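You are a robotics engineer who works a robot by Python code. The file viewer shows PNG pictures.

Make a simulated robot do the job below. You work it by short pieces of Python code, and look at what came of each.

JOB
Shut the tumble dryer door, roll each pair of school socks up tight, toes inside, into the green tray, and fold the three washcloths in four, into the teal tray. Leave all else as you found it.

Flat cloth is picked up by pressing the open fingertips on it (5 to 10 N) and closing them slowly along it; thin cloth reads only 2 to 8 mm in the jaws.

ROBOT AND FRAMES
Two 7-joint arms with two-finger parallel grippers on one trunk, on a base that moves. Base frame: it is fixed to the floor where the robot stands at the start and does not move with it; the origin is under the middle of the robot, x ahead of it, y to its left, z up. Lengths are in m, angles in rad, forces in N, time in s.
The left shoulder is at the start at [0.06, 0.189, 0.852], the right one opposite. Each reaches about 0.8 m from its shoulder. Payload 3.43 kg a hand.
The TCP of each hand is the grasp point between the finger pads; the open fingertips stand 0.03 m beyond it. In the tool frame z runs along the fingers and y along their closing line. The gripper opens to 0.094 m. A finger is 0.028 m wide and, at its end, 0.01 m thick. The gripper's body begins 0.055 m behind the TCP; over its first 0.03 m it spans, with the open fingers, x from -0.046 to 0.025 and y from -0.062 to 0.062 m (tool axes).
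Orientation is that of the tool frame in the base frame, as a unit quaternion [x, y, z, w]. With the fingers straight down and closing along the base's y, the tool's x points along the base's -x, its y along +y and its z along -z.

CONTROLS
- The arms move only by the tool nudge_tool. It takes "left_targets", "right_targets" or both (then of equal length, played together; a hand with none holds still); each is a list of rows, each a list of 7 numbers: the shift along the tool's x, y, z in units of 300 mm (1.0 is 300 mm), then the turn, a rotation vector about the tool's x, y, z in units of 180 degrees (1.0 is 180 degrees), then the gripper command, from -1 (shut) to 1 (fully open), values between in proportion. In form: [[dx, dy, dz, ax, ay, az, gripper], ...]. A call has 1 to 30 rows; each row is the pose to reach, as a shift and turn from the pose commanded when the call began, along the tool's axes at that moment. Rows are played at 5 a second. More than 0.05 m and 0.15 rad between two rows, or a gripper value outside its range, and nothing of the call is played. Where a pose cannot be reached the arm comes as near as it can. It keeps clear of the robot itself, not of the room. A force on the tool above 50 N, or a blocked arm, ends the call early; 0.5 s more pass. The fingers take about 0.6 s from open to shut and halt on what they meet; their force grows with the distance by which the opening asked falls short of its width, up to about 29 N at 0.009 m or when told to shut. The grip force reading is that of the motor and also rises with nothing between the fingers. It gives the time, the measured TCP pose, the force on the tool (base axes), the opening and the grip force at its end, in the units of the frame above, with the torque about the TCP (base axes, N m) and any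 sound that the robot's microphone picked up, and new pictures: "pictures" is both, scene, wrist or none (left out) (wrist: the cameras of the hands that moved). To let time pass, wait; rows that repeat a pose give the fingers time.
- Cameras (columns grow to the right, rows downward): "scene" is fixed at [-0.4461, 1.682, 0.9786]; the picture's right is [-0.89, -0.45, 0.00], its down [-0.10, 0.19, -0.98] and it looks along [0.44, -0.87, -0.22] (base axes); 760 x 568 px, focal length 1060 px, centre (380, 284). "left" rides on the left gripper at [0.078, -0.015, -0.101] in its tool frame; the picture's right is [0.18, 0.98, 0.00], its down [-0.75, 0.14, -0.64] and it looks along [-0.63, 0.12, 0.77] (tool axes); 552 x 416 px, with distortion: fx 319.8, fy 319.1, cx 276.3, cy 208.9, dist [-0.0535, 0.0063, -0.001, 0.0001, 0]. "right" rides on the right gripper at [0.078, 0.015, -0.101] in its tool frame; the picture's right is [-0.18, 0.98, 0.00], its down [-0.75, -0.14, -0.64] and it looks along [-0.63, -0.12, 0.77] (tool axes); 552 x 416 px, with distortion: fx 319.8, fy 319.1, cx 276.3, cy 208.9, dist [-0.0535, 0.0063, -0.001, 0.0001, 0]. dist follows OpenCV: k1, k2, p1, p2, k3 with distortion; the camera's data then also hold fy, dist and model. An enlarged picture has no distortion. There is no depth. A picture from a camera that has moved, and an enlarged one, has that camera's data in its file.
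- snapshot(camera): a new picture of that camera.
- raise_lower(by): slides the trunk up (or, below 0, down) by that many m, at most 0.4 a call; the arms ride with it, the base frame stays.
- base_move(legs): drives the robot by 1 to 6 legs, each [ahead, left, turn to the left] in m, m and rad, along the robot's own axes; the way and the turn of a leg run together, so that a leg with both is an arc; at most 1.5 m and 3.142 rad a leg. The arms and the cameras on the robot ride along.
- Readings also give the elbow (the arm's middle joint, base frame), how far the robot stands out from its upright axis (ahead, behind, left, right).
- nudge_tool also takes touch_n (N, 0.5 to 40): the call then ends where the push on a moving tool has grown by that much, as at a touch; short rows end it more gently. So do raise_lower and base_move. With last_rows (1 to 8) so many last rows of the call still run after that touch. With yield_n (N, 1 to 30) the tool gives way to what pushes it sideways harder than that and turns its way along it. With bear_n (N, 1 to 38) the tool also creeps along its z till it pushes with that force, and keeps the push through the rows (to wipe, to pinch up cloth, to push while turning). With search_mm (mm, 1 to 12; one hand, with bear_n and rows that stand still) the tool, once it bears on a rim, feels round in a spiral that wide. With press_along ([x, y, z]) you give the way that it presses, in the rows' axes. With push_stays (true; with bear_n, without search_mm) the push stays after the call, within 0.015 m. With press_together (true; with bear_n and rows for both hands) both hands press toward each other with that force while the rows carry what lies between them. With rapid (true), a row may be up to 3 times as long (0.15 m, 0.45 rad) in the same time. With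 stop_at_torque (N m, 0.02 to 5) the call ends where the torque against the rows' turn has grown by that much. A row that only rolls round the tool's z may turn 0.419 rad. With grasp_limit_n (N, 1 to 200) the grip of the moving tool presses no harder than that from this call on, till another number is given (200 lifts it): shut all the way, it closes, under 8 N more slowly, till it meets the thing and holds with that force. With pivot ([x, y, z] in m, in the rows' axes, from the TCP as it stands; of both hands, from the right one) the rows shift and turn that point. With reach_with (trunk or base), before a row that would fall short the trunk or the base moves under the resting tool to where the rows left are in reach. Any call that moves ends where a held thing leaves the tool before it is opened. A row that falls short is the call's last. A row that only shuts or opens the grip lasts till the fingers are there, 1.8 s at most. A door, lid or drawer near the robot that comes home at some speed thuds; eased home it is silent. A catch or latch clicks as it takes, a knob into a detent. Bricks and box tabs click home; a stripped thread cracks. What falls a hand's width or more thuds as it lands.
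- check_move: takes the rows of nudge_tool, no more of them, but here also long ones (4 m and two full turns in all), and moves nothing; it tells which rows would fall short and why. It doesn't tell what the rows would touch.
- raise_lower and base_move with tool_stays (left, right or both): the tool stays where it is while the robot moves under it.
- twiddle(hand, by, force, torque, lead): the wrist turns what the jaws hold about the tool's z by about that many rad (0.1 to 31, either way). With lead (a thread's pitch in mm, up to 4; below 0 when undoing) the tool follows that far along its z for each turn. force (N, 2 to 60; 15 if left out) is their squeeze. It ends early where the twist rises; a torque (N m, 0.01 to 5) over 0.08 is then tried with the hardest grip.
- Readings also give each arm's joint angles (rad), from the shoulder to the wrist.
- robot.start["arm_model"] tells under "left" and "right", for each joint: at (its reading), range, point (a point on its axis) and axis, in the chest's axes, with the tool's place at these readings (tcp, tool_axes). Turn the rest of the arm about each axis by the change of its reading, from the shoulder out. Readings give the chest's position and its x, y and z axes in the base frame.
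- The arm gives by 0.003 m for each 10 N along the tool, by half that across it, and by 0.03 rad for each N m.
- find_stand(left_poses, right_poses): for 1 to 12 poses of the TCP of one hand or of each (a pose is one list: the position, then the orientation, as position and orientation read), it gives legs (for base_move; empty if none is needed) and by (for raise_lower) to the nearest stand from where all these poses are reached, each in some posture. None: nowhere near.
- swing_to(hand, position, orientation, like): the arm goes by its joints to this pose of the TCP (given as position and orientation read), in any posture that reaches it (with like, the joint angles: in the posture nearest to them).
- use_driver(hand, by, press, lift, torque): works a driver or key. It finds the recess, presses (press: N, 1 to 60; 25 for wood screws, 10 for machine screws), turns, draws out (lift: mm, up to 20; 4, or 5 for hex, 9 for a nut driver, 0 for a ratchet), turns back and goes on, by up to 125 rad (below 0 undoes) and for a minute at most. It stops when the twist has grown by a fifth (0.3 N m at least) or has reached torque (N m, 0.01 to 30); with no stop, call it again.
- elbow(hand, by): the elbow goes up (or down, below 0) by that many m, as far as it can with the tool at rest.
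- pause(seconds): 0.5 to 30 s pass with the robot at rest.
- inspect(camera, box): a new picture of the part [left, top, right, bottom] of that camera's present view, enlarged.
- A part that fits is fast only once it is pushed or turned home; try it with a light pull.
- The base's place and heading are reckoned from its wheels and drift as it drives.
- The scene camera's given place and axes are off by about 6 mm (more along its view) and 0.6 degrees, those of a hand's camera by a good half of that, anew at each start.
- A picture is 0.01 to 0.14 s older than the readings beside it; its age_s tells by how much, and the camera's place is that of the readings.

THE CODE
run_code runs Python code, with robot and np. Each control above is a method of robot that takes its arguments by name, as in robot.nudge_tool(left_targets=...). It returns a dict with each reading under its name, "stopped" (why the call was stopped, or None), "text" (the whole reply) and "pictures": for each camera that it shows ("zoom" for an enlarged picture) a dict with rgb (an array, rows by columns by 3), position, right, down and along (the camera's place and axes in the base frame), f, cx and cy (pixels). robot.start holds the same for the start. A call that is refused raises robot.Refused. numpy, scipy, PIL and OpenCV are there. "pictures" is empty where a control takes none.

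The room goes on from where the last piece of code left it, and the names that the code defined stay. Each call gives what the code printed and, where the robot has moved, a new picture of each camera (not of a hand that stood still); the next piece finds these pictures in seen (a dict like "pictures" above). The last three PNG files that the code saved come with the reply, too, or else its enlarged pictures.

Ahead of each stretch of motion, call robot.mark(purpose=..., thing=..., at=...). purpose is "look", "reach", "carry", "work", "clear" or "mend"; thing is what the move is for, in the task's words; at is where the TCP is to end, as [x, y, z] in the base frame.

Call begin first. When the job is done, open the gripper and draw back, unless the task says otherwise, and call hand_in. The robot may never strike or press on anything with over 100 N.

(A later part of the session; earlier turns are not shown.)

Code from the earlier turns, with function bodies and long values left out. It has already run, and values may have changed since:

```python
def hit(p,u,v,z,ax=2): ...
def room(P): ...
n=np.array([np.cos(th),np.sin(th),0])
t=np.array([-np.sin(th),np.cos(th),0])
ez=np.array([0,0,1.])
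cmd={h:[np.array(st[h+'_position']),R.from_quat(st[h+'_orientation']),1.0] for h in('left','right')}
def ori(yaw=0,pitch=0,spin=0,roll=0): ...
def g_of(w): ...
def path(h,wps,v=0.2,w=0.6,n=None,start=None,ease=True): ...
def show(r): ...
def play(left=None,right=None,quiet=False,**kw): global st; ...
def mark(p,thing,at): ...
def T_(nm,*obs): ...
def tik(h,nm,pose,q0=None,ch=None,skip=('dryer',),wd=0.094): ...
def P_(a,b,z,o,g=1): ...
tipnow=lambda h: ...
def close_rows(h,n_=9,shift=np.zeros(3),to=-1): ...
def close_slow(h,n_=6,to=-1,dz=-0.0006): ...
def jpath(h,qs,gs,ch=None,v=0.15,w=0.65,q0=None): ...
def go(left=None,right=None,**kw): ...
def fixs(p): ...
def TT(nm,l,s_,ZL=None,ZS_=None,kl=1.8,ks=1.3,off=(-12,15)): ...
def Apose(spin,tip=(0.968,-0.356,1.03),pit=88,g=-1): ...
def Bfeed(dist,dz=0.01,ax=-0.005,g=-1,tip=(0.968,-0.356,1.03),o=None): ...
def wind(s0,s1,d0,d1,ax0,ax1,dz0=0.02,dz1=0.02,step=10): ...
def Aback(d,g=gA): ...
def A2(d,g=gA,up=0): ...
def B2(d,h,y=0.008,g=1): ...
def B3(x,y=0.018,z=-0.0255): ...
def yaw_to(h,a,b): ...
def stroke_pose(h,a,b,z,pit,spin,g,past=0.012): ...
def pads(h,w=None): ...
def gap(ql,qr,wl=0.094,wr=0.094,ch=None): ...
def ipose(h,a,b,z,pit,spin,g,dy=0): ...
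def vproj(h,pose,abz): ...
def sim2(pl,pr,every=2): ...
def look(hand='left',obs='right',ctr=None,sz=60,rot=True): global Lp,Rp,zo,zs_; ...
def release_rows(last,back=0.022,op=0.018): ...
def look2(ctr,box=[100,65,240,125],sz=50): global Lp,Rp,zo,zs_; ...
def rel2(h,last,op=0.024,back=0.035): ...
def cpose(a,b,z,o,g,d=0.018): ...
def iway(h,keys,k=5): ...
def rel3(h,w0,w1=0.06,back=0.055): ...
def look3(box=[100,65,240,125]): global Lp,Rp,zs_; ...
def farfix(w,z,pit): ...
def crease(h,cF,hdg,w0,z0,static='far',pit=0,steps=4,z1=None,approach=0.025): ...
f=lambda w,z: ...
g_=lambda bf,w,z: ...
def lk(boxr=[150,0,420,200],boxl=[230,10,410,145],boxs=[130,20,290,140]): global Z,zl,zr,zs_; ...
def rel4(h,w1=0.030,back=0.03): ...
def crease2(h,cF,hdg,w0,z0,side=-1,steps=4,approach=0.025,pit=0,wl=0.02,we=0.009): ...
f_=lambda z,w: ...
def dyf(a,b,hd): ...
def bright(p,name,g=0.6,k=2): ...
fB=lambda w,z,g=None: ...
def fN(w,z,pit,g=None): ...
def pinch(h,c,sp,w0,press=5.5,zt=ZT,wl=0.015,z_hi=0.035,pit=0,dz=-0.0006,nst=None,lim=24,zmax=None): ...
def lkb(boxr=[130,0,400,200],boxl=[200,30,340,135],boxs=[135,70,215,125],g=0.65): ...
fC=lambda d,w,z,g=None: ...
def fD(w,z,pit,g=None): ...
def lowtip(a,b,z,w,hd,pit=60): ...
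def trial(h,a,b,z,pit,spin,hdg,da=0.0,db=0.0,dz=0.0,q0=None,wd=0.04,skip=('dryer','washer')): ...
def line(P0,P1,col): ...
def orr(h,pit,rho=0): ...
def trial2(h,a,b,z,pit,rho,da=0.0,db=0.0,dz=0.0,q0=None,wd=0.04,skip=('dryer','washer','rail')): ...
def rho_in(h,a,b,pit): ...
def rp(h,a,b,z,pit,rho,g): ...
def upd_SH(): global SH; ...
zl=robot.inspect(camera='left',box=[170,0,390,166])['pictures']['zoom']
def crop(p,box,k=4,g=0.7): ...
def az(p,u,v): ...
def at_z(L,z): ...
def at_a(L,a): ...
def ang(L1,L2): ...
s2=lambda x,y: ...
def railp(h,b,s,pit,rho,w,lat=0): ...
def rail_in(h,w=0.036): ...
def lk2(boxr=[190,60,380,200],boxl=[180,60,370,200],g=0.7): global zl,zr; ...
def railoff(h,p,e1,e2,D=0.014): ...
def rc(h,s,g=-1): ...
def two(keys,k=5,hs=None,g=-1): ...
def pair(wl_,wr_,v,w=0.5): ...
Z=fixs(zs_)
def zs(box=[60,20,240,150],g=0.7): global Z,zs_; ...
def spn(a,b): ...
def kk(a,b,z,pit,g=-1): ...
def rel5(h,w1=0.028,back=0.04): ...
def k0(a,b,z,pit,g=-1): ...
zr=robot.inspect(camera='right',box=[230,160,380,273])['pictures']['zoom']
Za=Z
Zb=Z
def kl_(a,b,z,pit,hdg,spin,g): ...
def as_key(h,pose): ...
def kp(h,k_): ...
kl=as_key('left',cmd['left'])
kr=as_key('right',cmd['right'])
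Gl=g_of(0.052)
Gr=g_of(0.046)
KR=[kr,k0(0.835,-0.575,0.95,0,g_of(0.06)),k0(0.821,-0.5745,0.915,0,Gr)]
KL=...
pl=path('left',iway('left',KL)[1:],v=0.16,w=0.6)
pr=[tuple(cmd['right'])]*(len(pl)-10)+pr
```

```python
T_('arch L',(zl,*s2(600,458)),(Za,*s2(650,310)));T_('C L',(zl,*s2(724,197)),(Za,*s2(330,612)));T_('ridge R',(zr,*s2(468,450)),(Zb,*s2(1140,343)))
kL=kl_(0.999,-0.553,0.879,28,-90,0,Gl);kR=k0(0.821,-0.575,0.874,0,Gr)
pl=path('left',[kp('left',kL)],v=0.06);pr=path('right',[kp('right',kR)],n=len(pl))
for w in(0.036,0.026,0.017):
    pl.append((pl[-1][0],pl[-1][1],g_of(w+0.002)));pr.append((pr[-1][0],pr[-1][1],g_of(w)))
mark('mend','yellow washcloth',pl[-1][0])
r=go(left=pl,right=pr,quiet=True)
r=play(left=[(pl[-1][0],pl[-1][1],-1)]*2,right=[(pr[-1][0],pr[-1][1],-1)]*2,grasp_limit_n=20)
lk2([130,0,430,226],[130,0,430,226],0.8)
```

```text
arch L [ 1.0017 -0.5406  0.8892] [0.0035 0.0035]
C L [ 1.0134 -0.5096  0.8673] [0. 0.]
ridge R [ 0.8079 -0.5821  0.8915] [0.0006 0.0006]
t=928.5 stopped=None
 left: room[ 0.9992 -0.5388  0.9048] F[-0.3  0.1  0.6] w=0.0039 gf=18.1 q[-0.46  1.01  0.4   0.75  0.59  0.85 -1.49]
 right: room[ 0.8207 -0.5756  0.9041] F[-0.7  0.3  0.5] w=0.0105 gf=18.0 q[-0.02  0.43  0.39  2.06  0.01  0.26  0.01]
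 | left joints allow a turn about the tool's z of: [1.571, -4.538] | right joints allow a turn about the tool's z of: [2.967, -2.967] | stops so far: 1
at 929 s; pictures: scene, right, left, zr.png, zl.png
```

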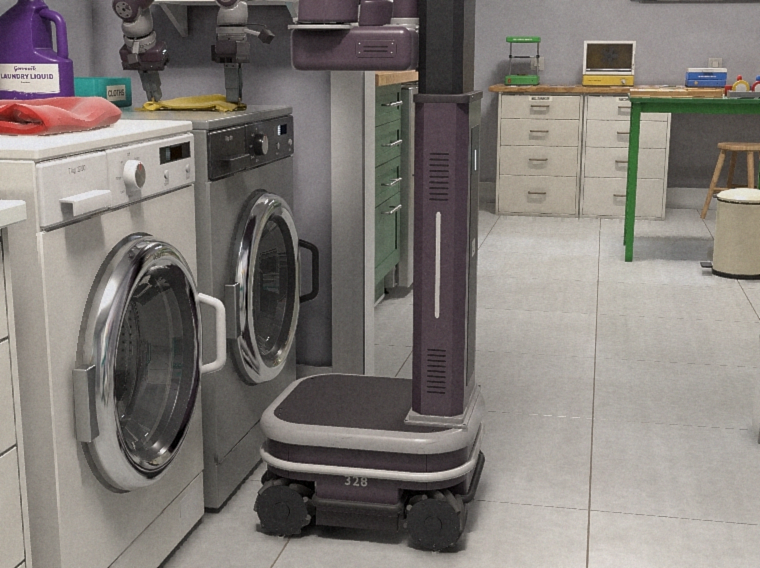

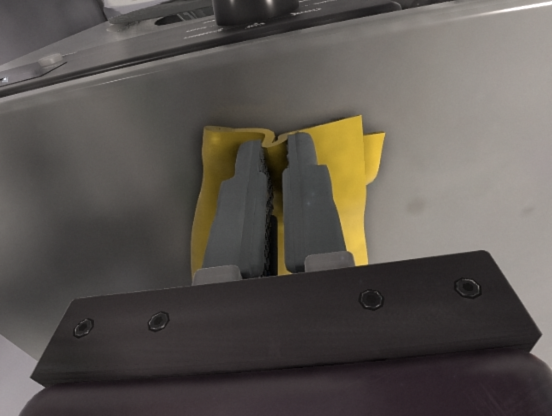

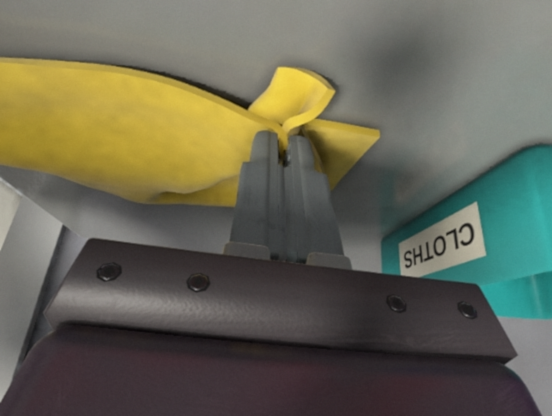

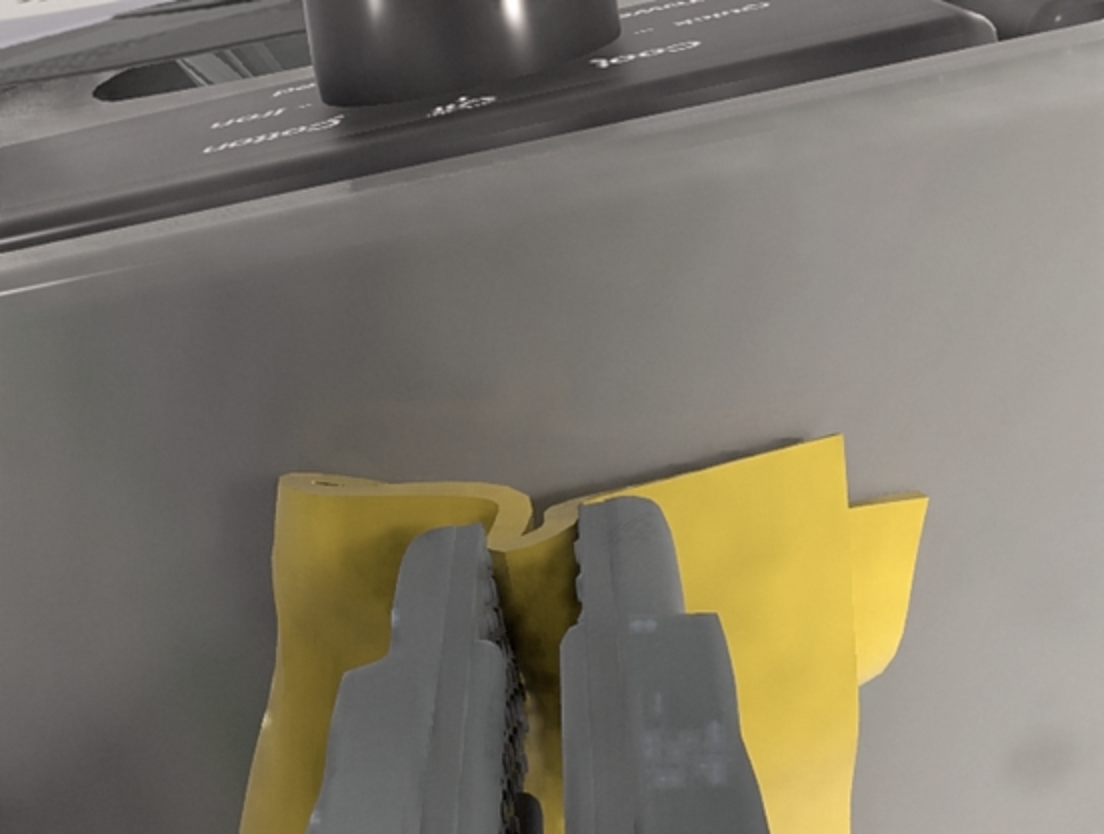

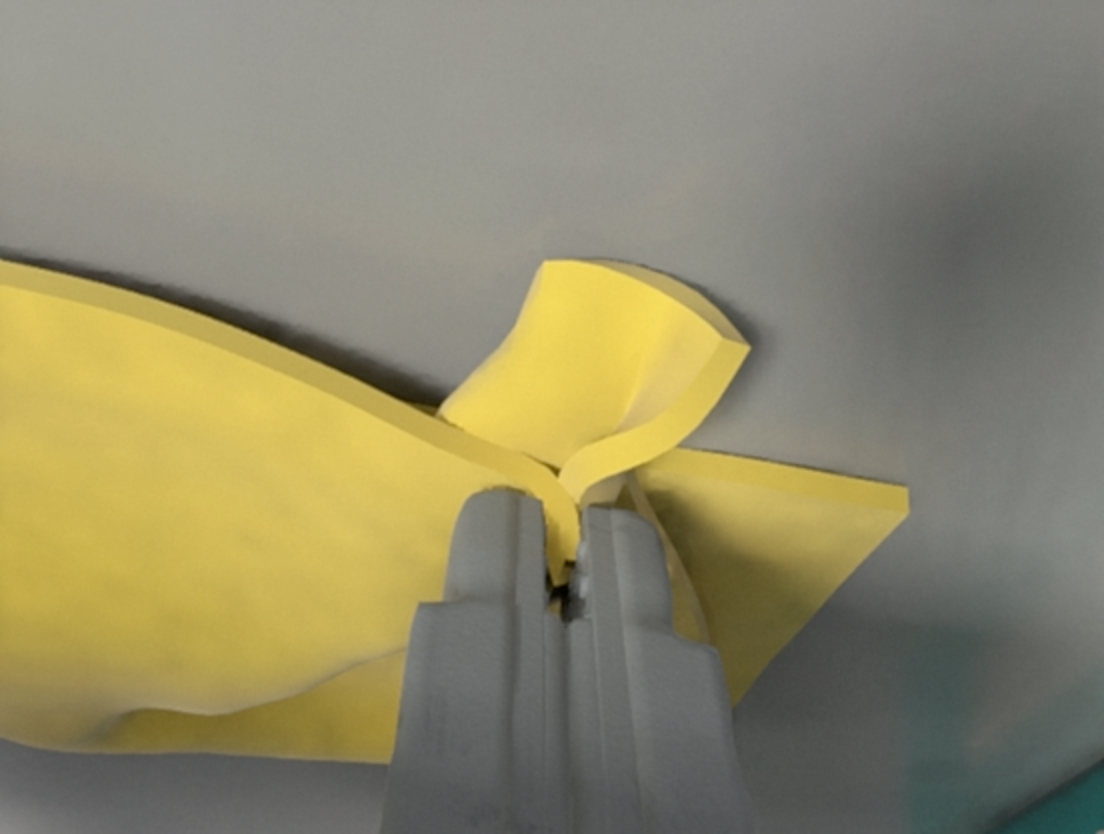

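```python
pl=path('left',[kp('left',kl_(0.999,-0.55,0.915,28,-90,0,-1)),kp('left',kl_(0.997,-0.535,0.975,28,-86,0,-1))],v=0.07)
pr=path('right',[kp('right',k0(0.821,-0.575,0.90,0)),kp('right',k0(0.823,-0.567,0.95,0))],n=len(pl))
mark('mend','yellow washcloth',pl[-1][0])
r=go(left=pl,right=pr);print(tipnow('left'),tipnow('right'))
zs([110,30,270,150])
```

```text
t=930.8 stopped=None
 left: room[ 0.9963 -0.5209  1.0008] F[-0.1  0.3  0.4] w=0.0039 gf=17.7 q[-0.43  0.76  0.41  0.89  0.55  0.91 -1.38]
 right: room[ 0.8231 -0.5674  0.9802] F[-0.1 -0.2  0.6] w=0.0105 gf=17.8 q[-0.05  0.25  0.28  2.1   0.    0.5   0.05]
 | left joints allow a turn about the tool's z of: [1.571, -4.363] | right joints allow a turn about the tool's z of: [2.967, -2.967] | stops so far: 1
[ 0.9972 -0.5349  0.9743] [ 0.8229 -0.5674  0.9502]
at 931 s; pictures: scene, right, left, z.png
```

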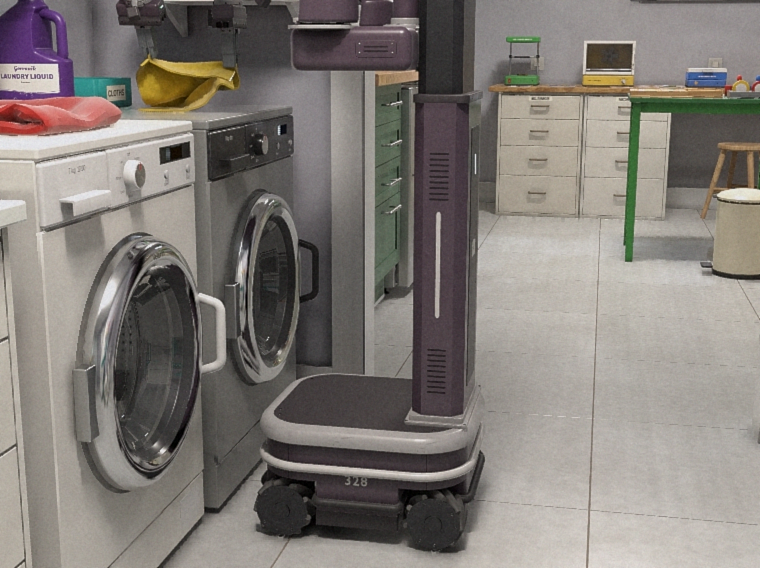

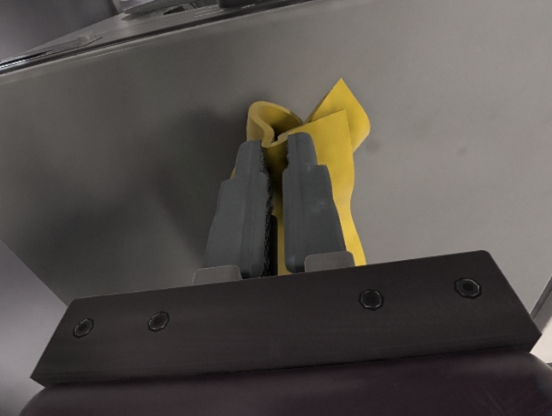

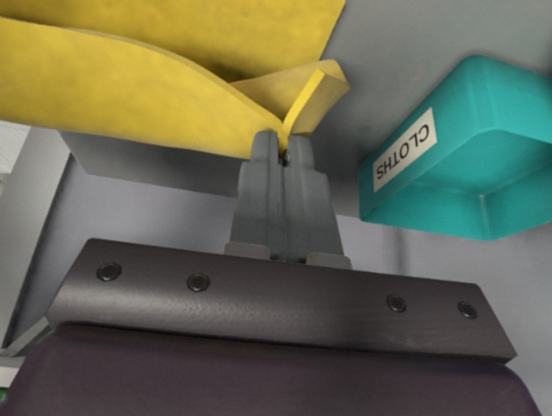

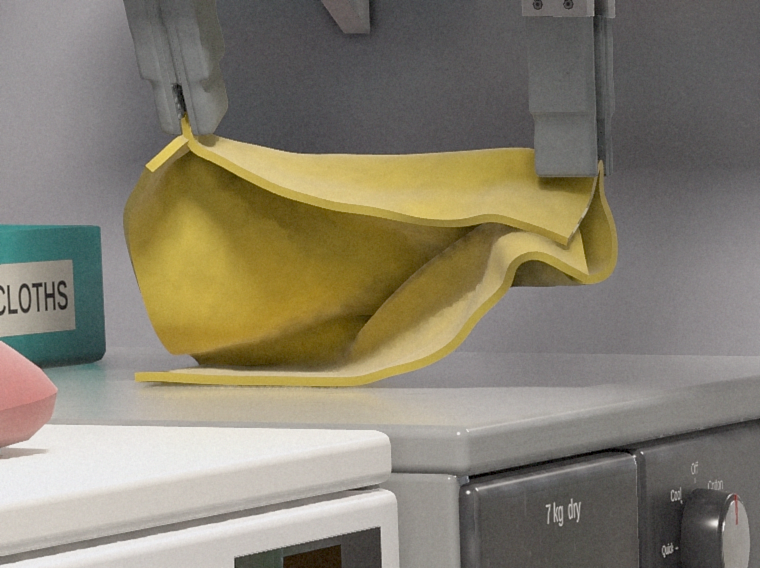

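```python
KL=[as_key('left',cmd['left']),kl_(0.998,-0.59,0.988,32,-86,0,-1),kl_(1.0,-0.645,0.982,38,-86,0,-1),kl_(1.001,-0.643,0.958,38,-86,0,-1)]
KR=[as_key('right',cmd['right']),k0(0.823,-0.60,0.945,0),k0(0.822,-0.632,0.928,0),k0(0.821,-0.633,0.908,0)]
pl,pr=pair(iway('left',KL)[1:],iway('right',KR)[1:],0.08);sim2(pl,pr,2)
mark('mend','yellow washcloth',pl[-1][0])
r=go(left=pl,right=pr);print(tipnow('left'),tipnow('right'))
zs([110,50,270,170])
```

```text
0 [-0.44  0.78  0.39  0.87  0.55  0.92 -1.36] 0.0 [-0.03  0.26  0.29  2.11 -0.    0.49  0.04] 0.0 (0.057, 'fing', 'body') {} {}
2 [-0.47  0.82  0.36  0.83  0.57  0.93 -1.33] 0.0 [ 0.02  0.26  0.29  2.11 -0.    0.49 -0.02] 0.0 (0.056, 'fing', 'body') {} {}
4 [-0.51  0.89  0.32  0.76  0.61  0.93 -1.31] 0.0 [ 0.09  0.28  0.3   2.1  -0.    0.47 -0.09] 0.0 (0.057, 'fing', 'body') {} {}
6 [-0.54  0.98  0.29  0.68  0.67  0.91 -1.3 ] 0.0 [ 0.15  0.3   0.31  2.09 -0.    0.44 -0.15] 0.0 (0.06, 'fing', 'body') {} {}
8 [-0.55  1.03  0.29  0.65  0.7   0.89 -1.33] 0.0 [ 0.16  0.34  0.34  2.08 -0.    0.39 -0.15] 0.0 (0.063, 'body', 'body') {} {}
9 [-0.55  1.04  0.3   0.65  0.71  0.88 -1.34] 0.0 [ 0.16  0.35  0.35  2.08 -0.    0.37 -0.15] 0.0 (0.063, 'fing', 'body') {} {}
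t=933.4 stopped=None
 left: room[ 0.9998 -0.6248  0.9811] F[-0.9  0.   0.2] w=0.0039 gf=18.4 q[-0.55  1.02  0.3   0.65  0.71  0.87 -1.35]
 right: room[ 0.822  -0.6343  0.9378] F[0.3 0.  0.7] w=0.0105 gf=17.0 q[ 0.16  0.35  0.35  2.07 -0.    0.38 -0.16]
 | left joints allow a turn about the tool's z of: [1.745, -4.363] | right joints allow a turn about the tool's z of: [3.142, -2.793] | stops so far: 1
[ 1.0011 -0.6431  0.9574] [ 0.8218 -0.6343  0.9078]
at 933 s; pictures: scene, right, left, z.png
```

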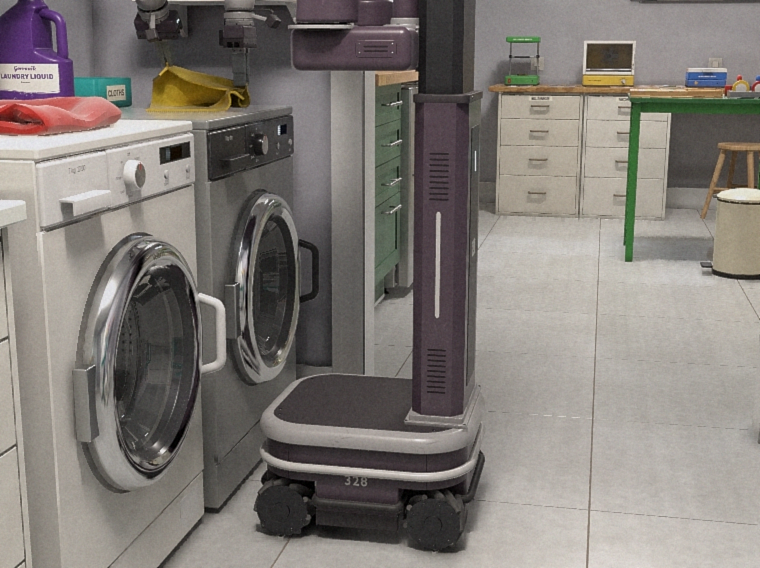

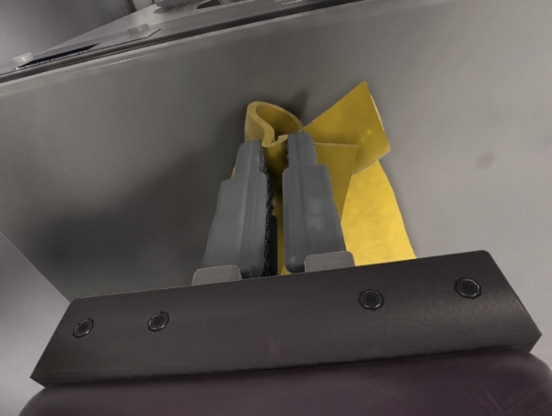

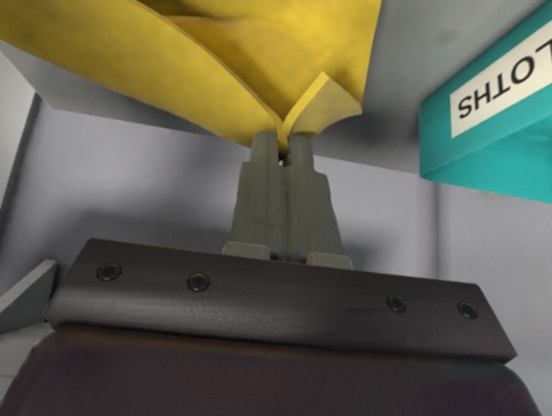

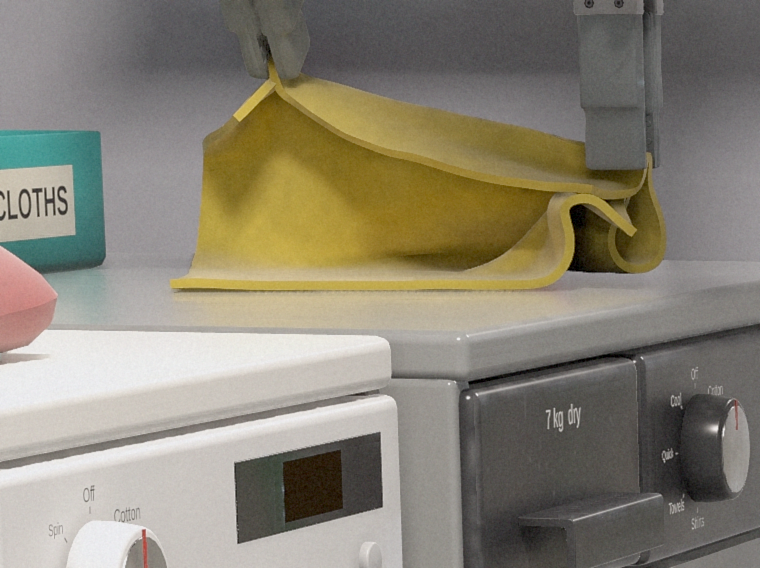

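```python
p_,o_,_=cmd['right'];G=g_of(0.055)
pr=[(p_,o_,g_of(0.025)),(p_,o_,g_of(0.045)),(p_+ez*0.004,o_,G)]
KR=[k0(0.822,-0.634,0.912,0,G),k0(0.825,-0.64,0.96,3,G),k0(0.85,-0.65,1.0,18,G),k0(0.875,-0.64,1.0,38,G)]
pr+=path('right',iway('right',KR)[1:],v=0.1,w=0.4,start=pr[-1])
KL=[as_key('left',cmd['left']),kl_(1.003,-0.60,1.01,38,-78,0,-1),kl_(1.01,-0.52,1.09,42,-52,0,-1),kl_(1.015,-0.45,1.15,48,-28,0,-1),kl_(1.015,-0.42,1.165,50,-23,0,-1)]
pl=[tuple(cmd['left'])]*5+path('left',iway('left',KL)[1:],v=0.11,w=0.45);sim2(pl,pr,2)
mark('mend','yellow washcloth',pl[-1][0])
r=play(right=pr[:3],grasp_limit_n=200,quiet=True)
r=go(left=pl[3:],right=pr[3:]);print(tipnow('left'),tipnow('right'))
zs([80,0,240,120])
```

```text
0 [-0.55  1.03  0.3   0.65  0.72  0.87 -1.35] 0.0 [ 0.16  0.35  0.35  2.08 -0.    0.37 -0.15] 0.0 (0.063, 'fing', 'body') {} {}
2 [-0.55  1.03  0.3   0.65  0.72  0.87 -1.35] 0.0 [ 0.16  0.34  0.35  2.08 -0.    0.38 -0.15] 0.0 (0.063, 'fing', 'body') {} {}
4 [-0.55  1.03  0.3   0.65  0.72  0.87 -1.35] 0.0 [ 0.17  0.28  0.31  2.1  -0.    0.44 -0.16] 0.0 (0.064, 'body', 'body') {} {}
6 [-0.53  0.91  0.36  0.74  0.72  0.84 -1.34] 0.0 [ 0.18  0.18  0.28  2.14 -0.    0.46 -0.18] 0.0 (0.066, 'body', 'body') {} {}
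8 [-0.51  0.77  0.41  0.84  0.72  0.79 -1.31] 0.0 [ 0.19  0.07  0.28  2.2  -0.01  0.34 -0.18] 0.0 (0.067, 'body', 'body') {} {'shelf': (0.047, 'body')}
10 [-0.48  0.6   0.47  0.98  0.73  0.71 -1.24] 0.0 [ 0.18  0.02  0.33  2.27 -0.02  0.1  -0.16] 0.0 (0.071, 'fing', 'body') {} {}
12 [-0.45  0.42  0.52  1.13  0.73  0.58 -1.12] 0.0 [ 0.17  0.    0.36  2.34  0.04 -0.12 -0.2 ] 0.0 (0.081, 'fing', 'body') {} {}
14 [-0.44  0.28  0.53  1.27  0.68  0.45 -0.95] 0.0 [ 0.15 -0.01  0.42  2.37  0.02 -0.3  -0.17] 0.0 (0.099, 'fing', 'body') {} {}
16 [-0.44  0.19  0.49  1.4   0.55  0.33 -0.7 ] 0.0 [ 0.15 -0.01  0.42  2.37  0.02 -0.3  -0.17] 0.0 (0.119, 'fing', 'body') {} {}
18 [-0.44  0.16  0.41  1.53  0.31  0.24 -0.37] 0.0 [ 0.15 -0.01  0.42  2.37  0.02 -0.3  -0.17] 0.0 (0.14, 'fing', 'body') {} {}
20 [-0.42  0.11  0.36  1.62  0.09  0.19 -0.1 ] 0.0 [ 0.15 -0.01  0.42  2.37  0.02 -0.3  -0.17] 0.0 (0.161, 'fing', 'body') {} {}
21 [-0.4   0.09  0.36  1.64  0.01  0.17 -0.02] 0.0 [ 0.15 -0.01  0.42  2.37  0.02 -0.3  -0.17] 0.0 (0.171, 'fing', 'body') {} {}
t=938.9 stopped=None
 left: room[ 0.9938 -0.4101  1.184 ] F[0.1 0.2 1.2] w=0.0033 gf=16.4 q[-0.4   0.09  0.36  1.64  0.02  0.18 -0.02]
 right: room[ 0.8576 -0.6376  1.0237] F[-1.6 -0.1 -0.6] w=0.0546 gf=0.1 q[ 0.16 -0.07  0.51  2.31 -0.04 -0.26 -0.12]
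 | left joints allow a turn about the tool's z of: [2.967, -2.967] | right joints allow a turn about the tool's z of: [3.142, -2.967] | stops so far: 1
[ 1.015  -0.4192  1.1647] [ 0.8757 -0.6403  1.    ]
at 940 s; pictures: scene, right, left, z.png
```

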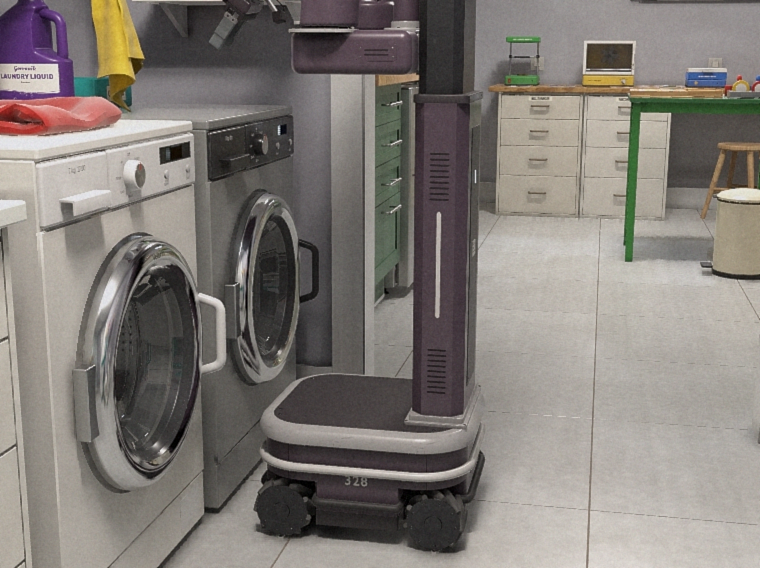

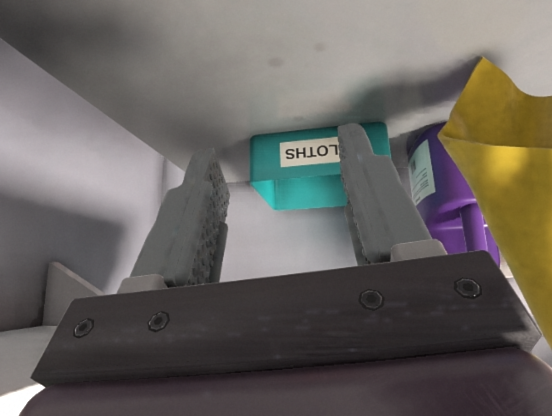

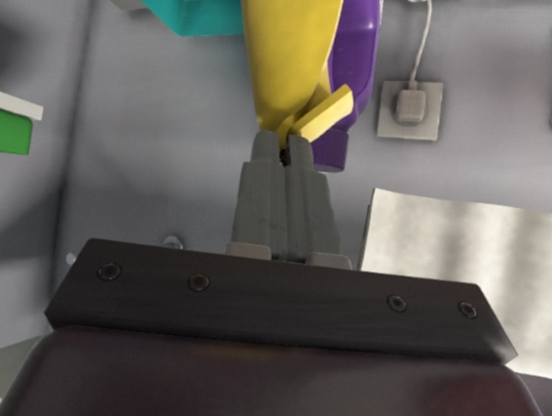

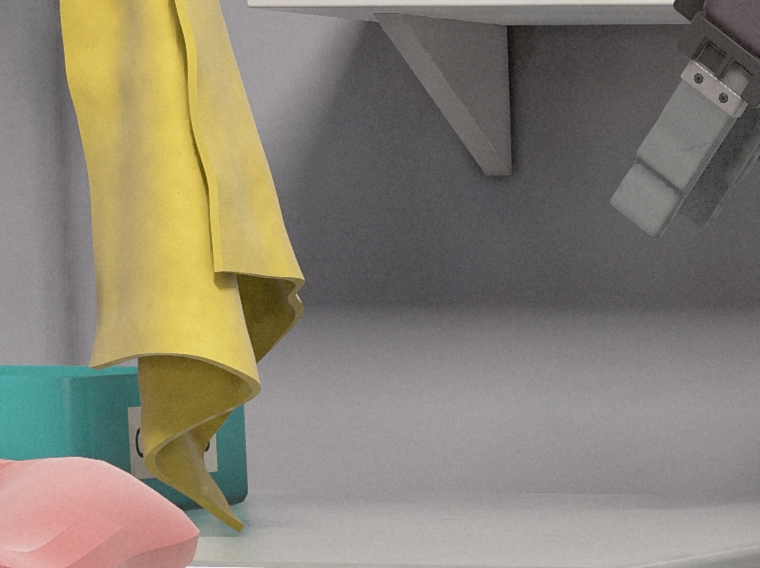

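```python
KL=[as_key('left',cmd['left']),kl_(1.015,-0.43,1.178,46,-24,40,-1),kl_(1.015,-0.45,1.18,42,-26,90,-1)]
pl=path('left',iway('left',KL)[1:],v=0.1,w=0.55)
KR=[as_key('right',cmd['right']),k0(0.885,-0.58,1.0,45,G),k0(0.895,-0.53,1.0,50,G)]
pr=path('right',iway('right',KR)[1:],n=len(pl));sim2(pl,pr,3)
mark('mend','yellow washcloth',pr[-1][0])
r=go(left=pl,right=pr);print(tipnow('left'),tipnow('right'))
zs([80,0,240,120])
```

```text
0 [-0.4   0.1   0.35  1.63  0.01  0.2   0.06] 0.0 [ 0.14 -0.07  0.52  2.31  0.   -0.29 -0.14] 0.0 (0.172, 'fing', 'body') {} {}
3 [-0.41  0.11  0.33  1.6   0.01  0.26  0.29] 0.0 [ 0.1  -0.08  0.54  2.32  0.   -0.35 -0.1 ] 0.0 (0.156, 'cam', 'body') {} {}
6 [-0.42  0.14  0.31  1.56  0.    0.33  0.6 ] 0.0 [ 0.04 -0.08  0.57  2.33  0.   -0.43 -0.04] 0.0 (0.134, 'cam', 'body') {} {}
9 [-0.43  0.16  0.28  1.52  0.01  0.39  0.95] 0.0 [-0.03 -0.08  0.6   2.33  0.   -0.51  0.03] 0.0 (0.128, 'cam', 'body') {} {}
12 [-0.44  0.19  0.27  1.49  0.01  0.44  1.27] 0.0 [-0.09 -0.07  0.63  2.32  0.   -0.58  0.09] 0.0 (0.142, 'cam', 'body') {} {}
15 [-0.45  0.21  0.25  1.46  0.01  0.47  1.5 ] 0.0 [-0.13 -0.06  0.64  2.31  0.   -0.62  0.13] 0.0 (0.135, 'fing', 'body') {} {}
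16 [-0.45  0.22  0.25  1.46  0.01  0.48  1.56] 0.0 [-0.14 -0.05  0.65  2.31  0.   -0.63  0.14] 0.0 (0.13, 'fing', 'body') {} {}
t=945.6 stopped=None
 left: room[ 0.9975 -0.4411  1.2013] F[-0.3  0.3  0.8] w=0.0033 gf=16.3 q[-0.45  0.25  0.18  1.5   0.    0.48  1.57]
 right: room[ 0.8733 -0.5341  1.0195] F[-1.9 -0.3 -0.9] w=0.0546 gf=0.1 q[-0.13 -0.1   0.68  2.29 -0.01 -0.6   0.15]
 | left joints allow a turn about the tool's z of: [4.538, -1.396] | right joints allow a turn about the tool's z of: [2.793, -3.142] | stops so far: 1
[ 1.0155 -0.4499  1.179 ] [ 0.8959 -0.5308  1.0001]
at 947 s; pictures: scene, right, left, z.png
```

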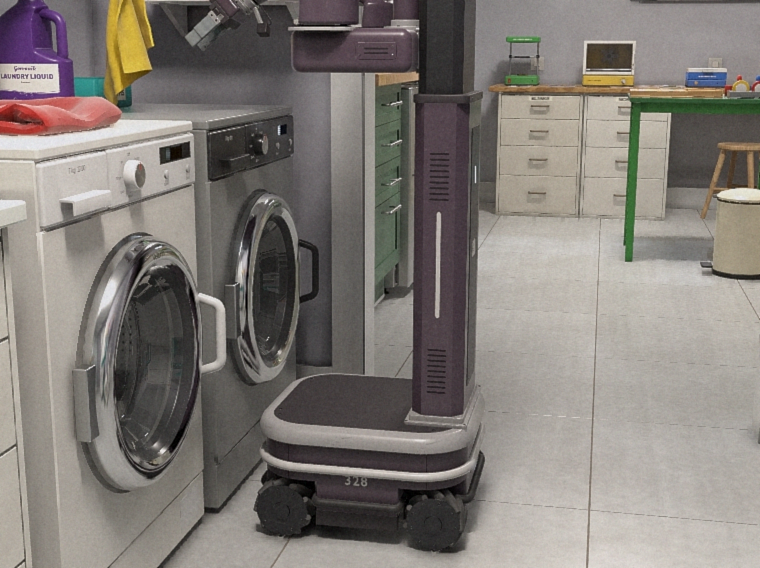

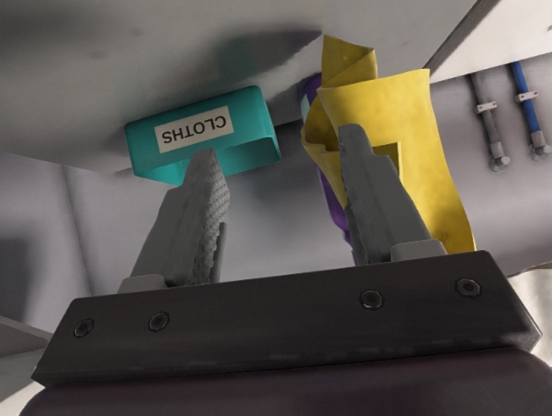

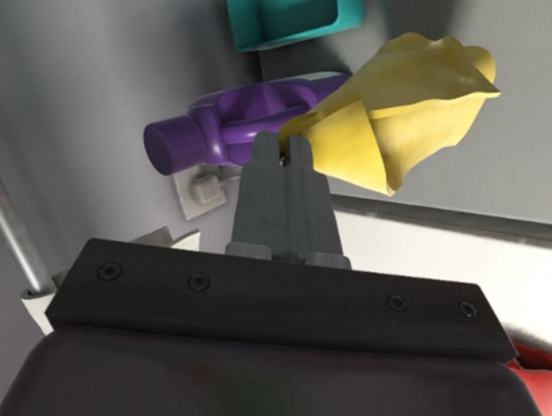

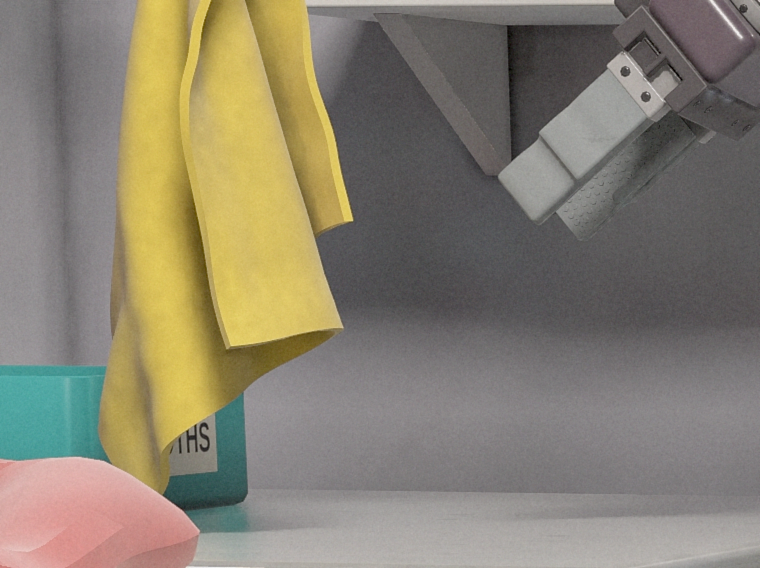

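```python
lk2([280,40,500,206],[340,10,540,161],0.8)
T_('A',(seen['right'],398,143),(seen['left'],500,94),(Z,352,221))
T_('D',(seen['right'],429,69),(Z,228,348))
```

```text
A [ 0.9533 -0.4513  0.9984] [0.001  0.0007 0.0009]
D [ 0.9931 -0.3996  0.9429] [0.0012 0.0012]
at 949 s; pictures: zr.png, zl.png
```

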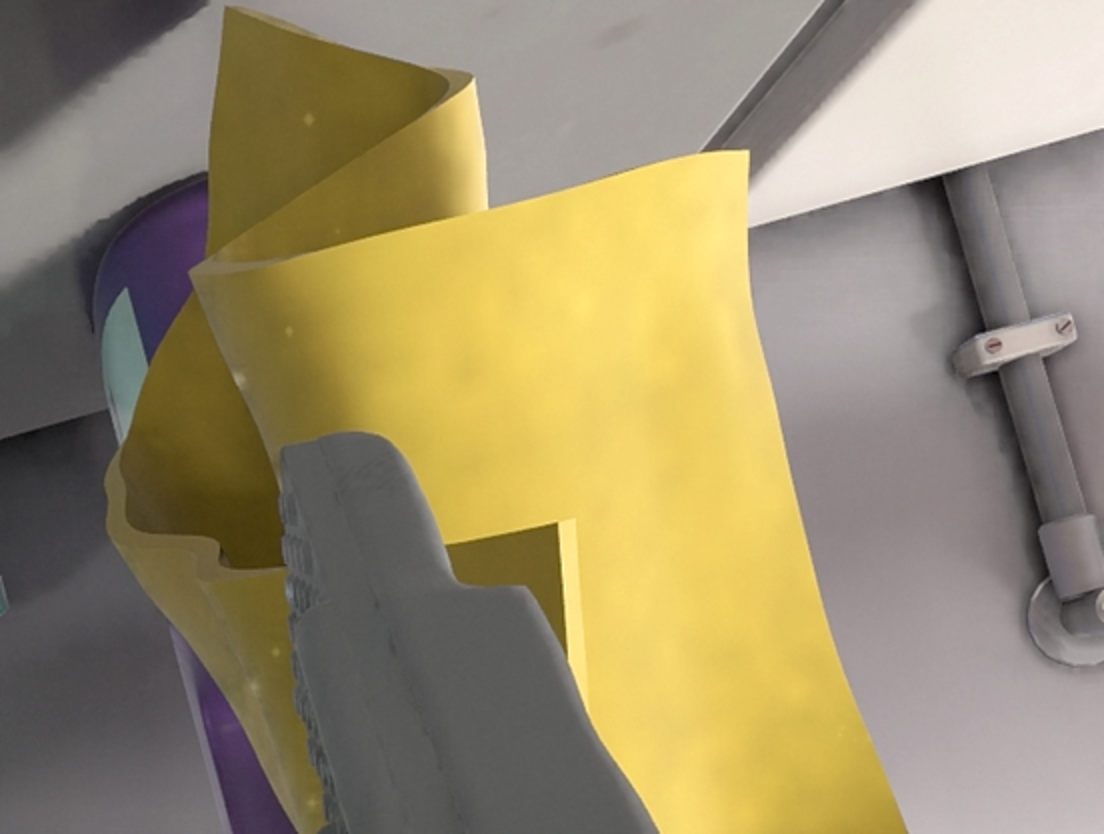

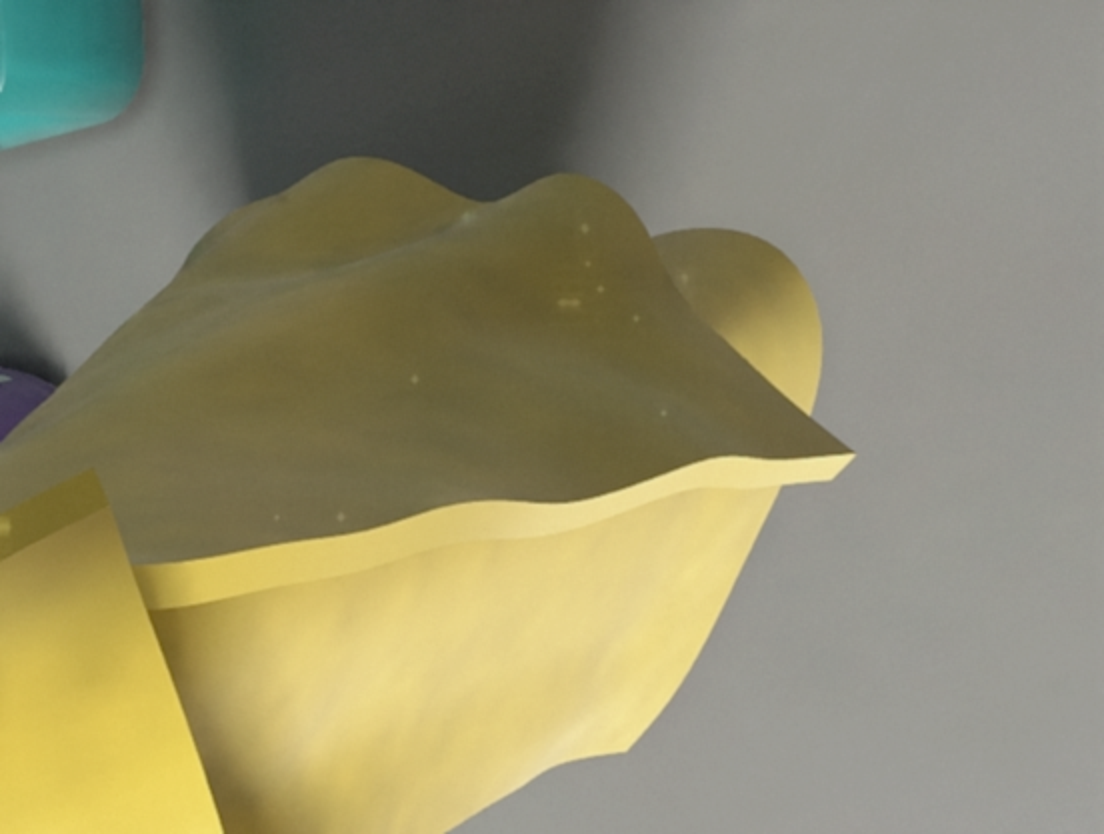

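```python
T_('ridge',(zr,*s2(215,552)),(zl,*s2(570,175)))
T_('edge pt',(zl,*s2(690,300)),(Z,322,233))
print(np.round(room(hit(zl,*s2(690,300),0.992)),3),np.round(room(hit(zr,*s2(447,545),0.993)),3))
for e,s_ in(((720,462),(335,145)),((480,505),(312,70))): T_('hem',(zl,*s2(*e)),(Z,*s_))
```

```text
ridge [ 0.9962 -0.4941  0.9825] [0.0011 0.0011]
edge pt [ 0.9775 -0.4752  0.9922] [0.0007 0.0007]
[ 0.977 -0.475  0.992] [ 0.983 -0.461  0.993]
hem [ 0.9629 -0.4575  1.0314] [0.0006 0.0006]
hem [ 0.9775 -0.4604  1.066 ] [0.0043 0.0043]
at 949 s; pictures: none, as the robot has not moved
```

```python
def kr_(a,b,z,pit,hdg,spin,g): return [a,b,z,pit,spin,g,hdg-yaw_to('right',a,b)]
A3=np.array([0.9533,-0.4513,0.9984]);hd_=np.array([0.28,-0.18,0.94]);HD,PT=-42,68
fd=np.array([np.cos(np.radians(HD))*np.sin(np.radians(PT)),np.sin(np.radians(HD))*np.sin(np.radians(PT)),-np.cos(np.radians(PT))])
C3=A3+0.018*hd_;G=g_of(0.034)
KR=[as_key('right',cmd['right']),kr_(0.905,-0.47,1.015,58,-8,0,g_of(0.045)),kr_(*(C3-fd*0.04),66,-36,0,G),kr_(*(C3-fd*0.012),PT,HD,0,G)]
pr=path('right',iway('right',KR)[1:],v=0.09,w=0.55);sim2(None,pr,2)
mark('mend','yellow washcloth',pr[-1][0])
r=go(right=pr);print(tipnow('right'))
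lk2([150,30,410,226],[340,10,552,170],0.7)
```

```text
0 [-0.45  0.25  0.18  1.5   0.    0.48  1.57] 0 [-0.21 -0.09  0.69  2.28  0.14 -0.63  0.06] 0.0 (0.125, 'fing', 'body') {} {}
2 [-0.45  0.25  0.18  1.5   0.    0.48  1.57] 0 [-0.4  -0.05  0.68  2.27  0.48 -0.71 -0.1 ] 0.0 (0.115, 'fing', 'body') {} {}
4 [-0.45  0.25  0.18  1.5   0.    0.48  1.57] 0 [-0.64  0.08  0.61  2.18  0.96 -0.84 -0.26] 0.0 (0.098, 'fore', 'fore') {} {}
6 [-0.45  0.25  0.18  1.5   0.    0.48  1.57] 0 [-0.8   0.26  0.51  2.02  1.39 -0.98 -0.4 ] 0.0 (0.064, 'fore', 'fore') {} {}
8 [-0.45  0.25  0.18  1.5   0.    0.48  1.57] 0 [-0.85  0.43  0.43  1.82  1.66 -1.13 -0.51] 0.0 (0.045, 'fore', 'fore') {} {}
10 [-0.45  0.25  0.18  1.5   0.    0.48  1.57] 0 [-0.82  0.55  0.39  1.69  1.73 -1.21 -0.55] 0.0 (0.044, 'fore', 'fore') {} {}
11 [-0.45  0.25  0.18  1.5   0.    0.48  1.57] 0 [-0.8   0.56  0.4   1.68  1.73 -1.22 -0.54] 0.0 (0.045, 'fore', 'fore') {} {}
t=952.8 stopped=None
 left: room[ 0.9972 -0.4401  1.2014] F[-0.1  0.2  0.9] w=0.0033 gf=16.2 q[-0.45  0.25  0.18  1.5   0.    0.48  1.56]
 right: room[ 0.9293 -0.4294  1.0317] F[-2.1 -1.  -0.1] w=0.0348 gf=0.1 q[-0.79  0.56  0.38  1.71  1.72 -1.21 -0.53]
 | right joints allow a turn about the tool's z of: [3.665, -2.443] | stops so far: 1
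[ 0.95   -0.4479  1.0204]
at 953 s; pictures: scene, right, zr.png, zl.png
```

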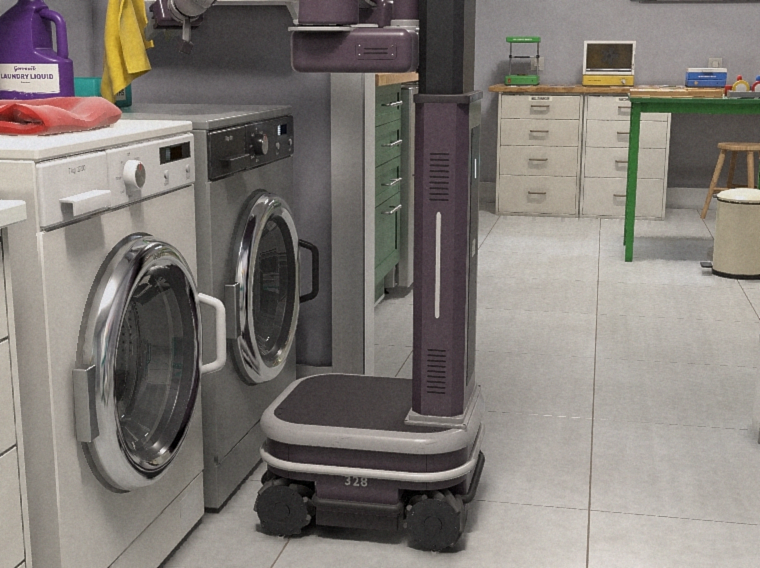

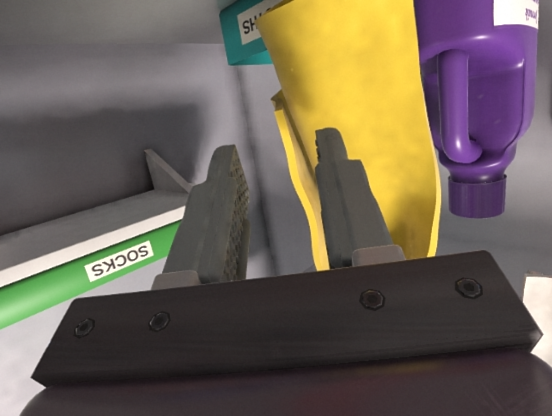

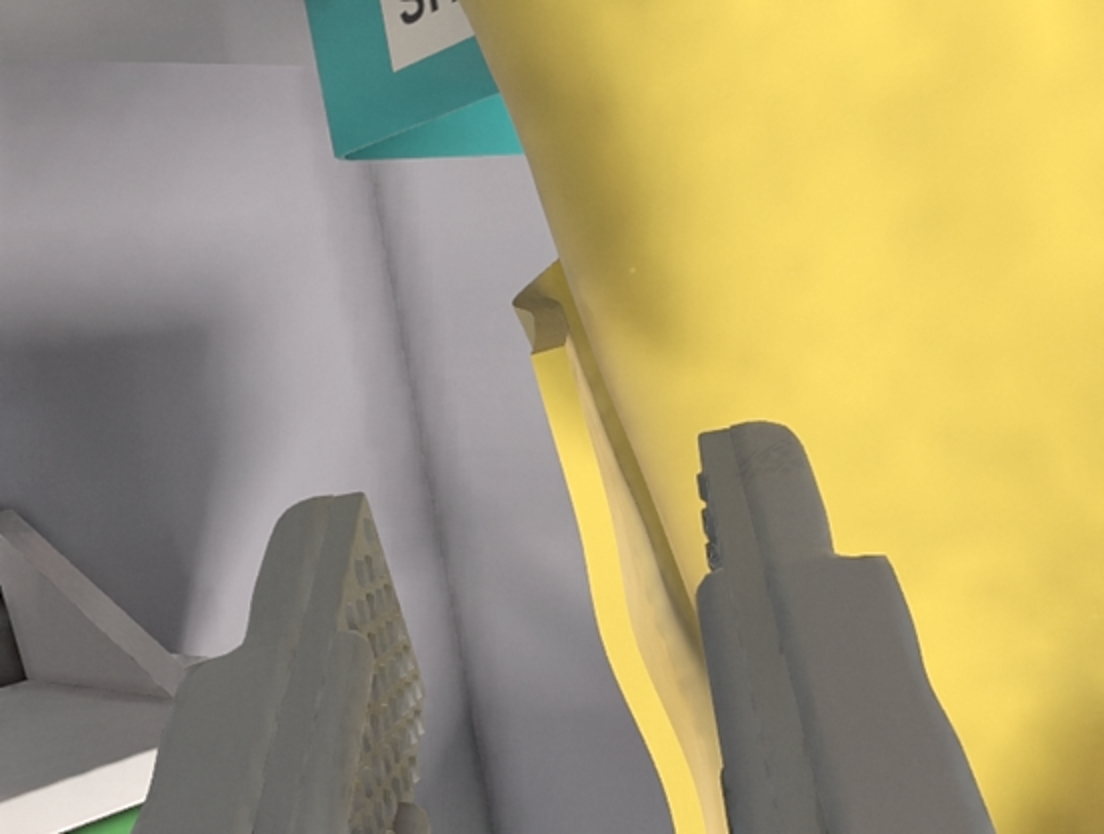

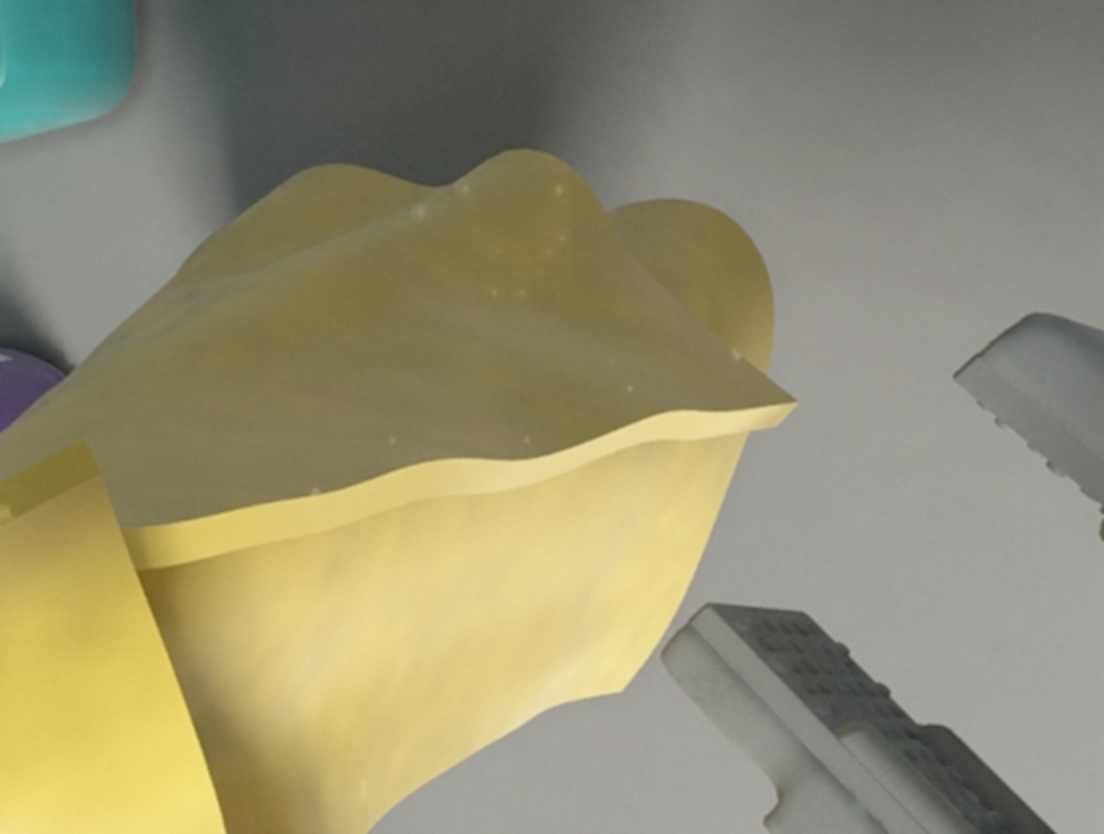

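```python
lat=np.array([np.sin(np.radians(-HD)),np.cos(np.radians(HD)),0])
kA=kr_(*(C3+fd*0.020+lat*0.002),PT,HD,0,g_of(0.024))
pr=path('right',[kp('right',kA)],v=0.05)
mark('mend','yellow washcloth',pr[-1][0])
r=go(right=pr,quiet=True)
r=play(right=[(pr[-1][0],pr[-1][1],g_of(0.014)),(pr[-1][0],pr[-1][1],-1),(pr[-1][0],pr[-1][1],-1)],grasp_limit_n=18)
lk2([150,30,410,226],[340,10,552,170],0.7)
```

```text
t=956.5 stopped=None
 left: room[ 0.9971 -0.4402  1.2015] F[-0.1  0.2  1. ] w=0.0033 gf=15.9 q[-0.45  0.25  0.18  1.5   0.    0.48  1.56]
 right: room[ 0.9526 -0.4473  1.0196] F[-2.1 -0.8  0.1] w=0.0033 gf=17.9 q[-0.72  0.59  0.39  1.68  1.65 -1.17 -0.52]
 | right joints allow a turn about the tool's z of: [3.665, -2.443] | stops so far: 1
at 957 s; pictures: scene, right, zr.png, zl.png
```

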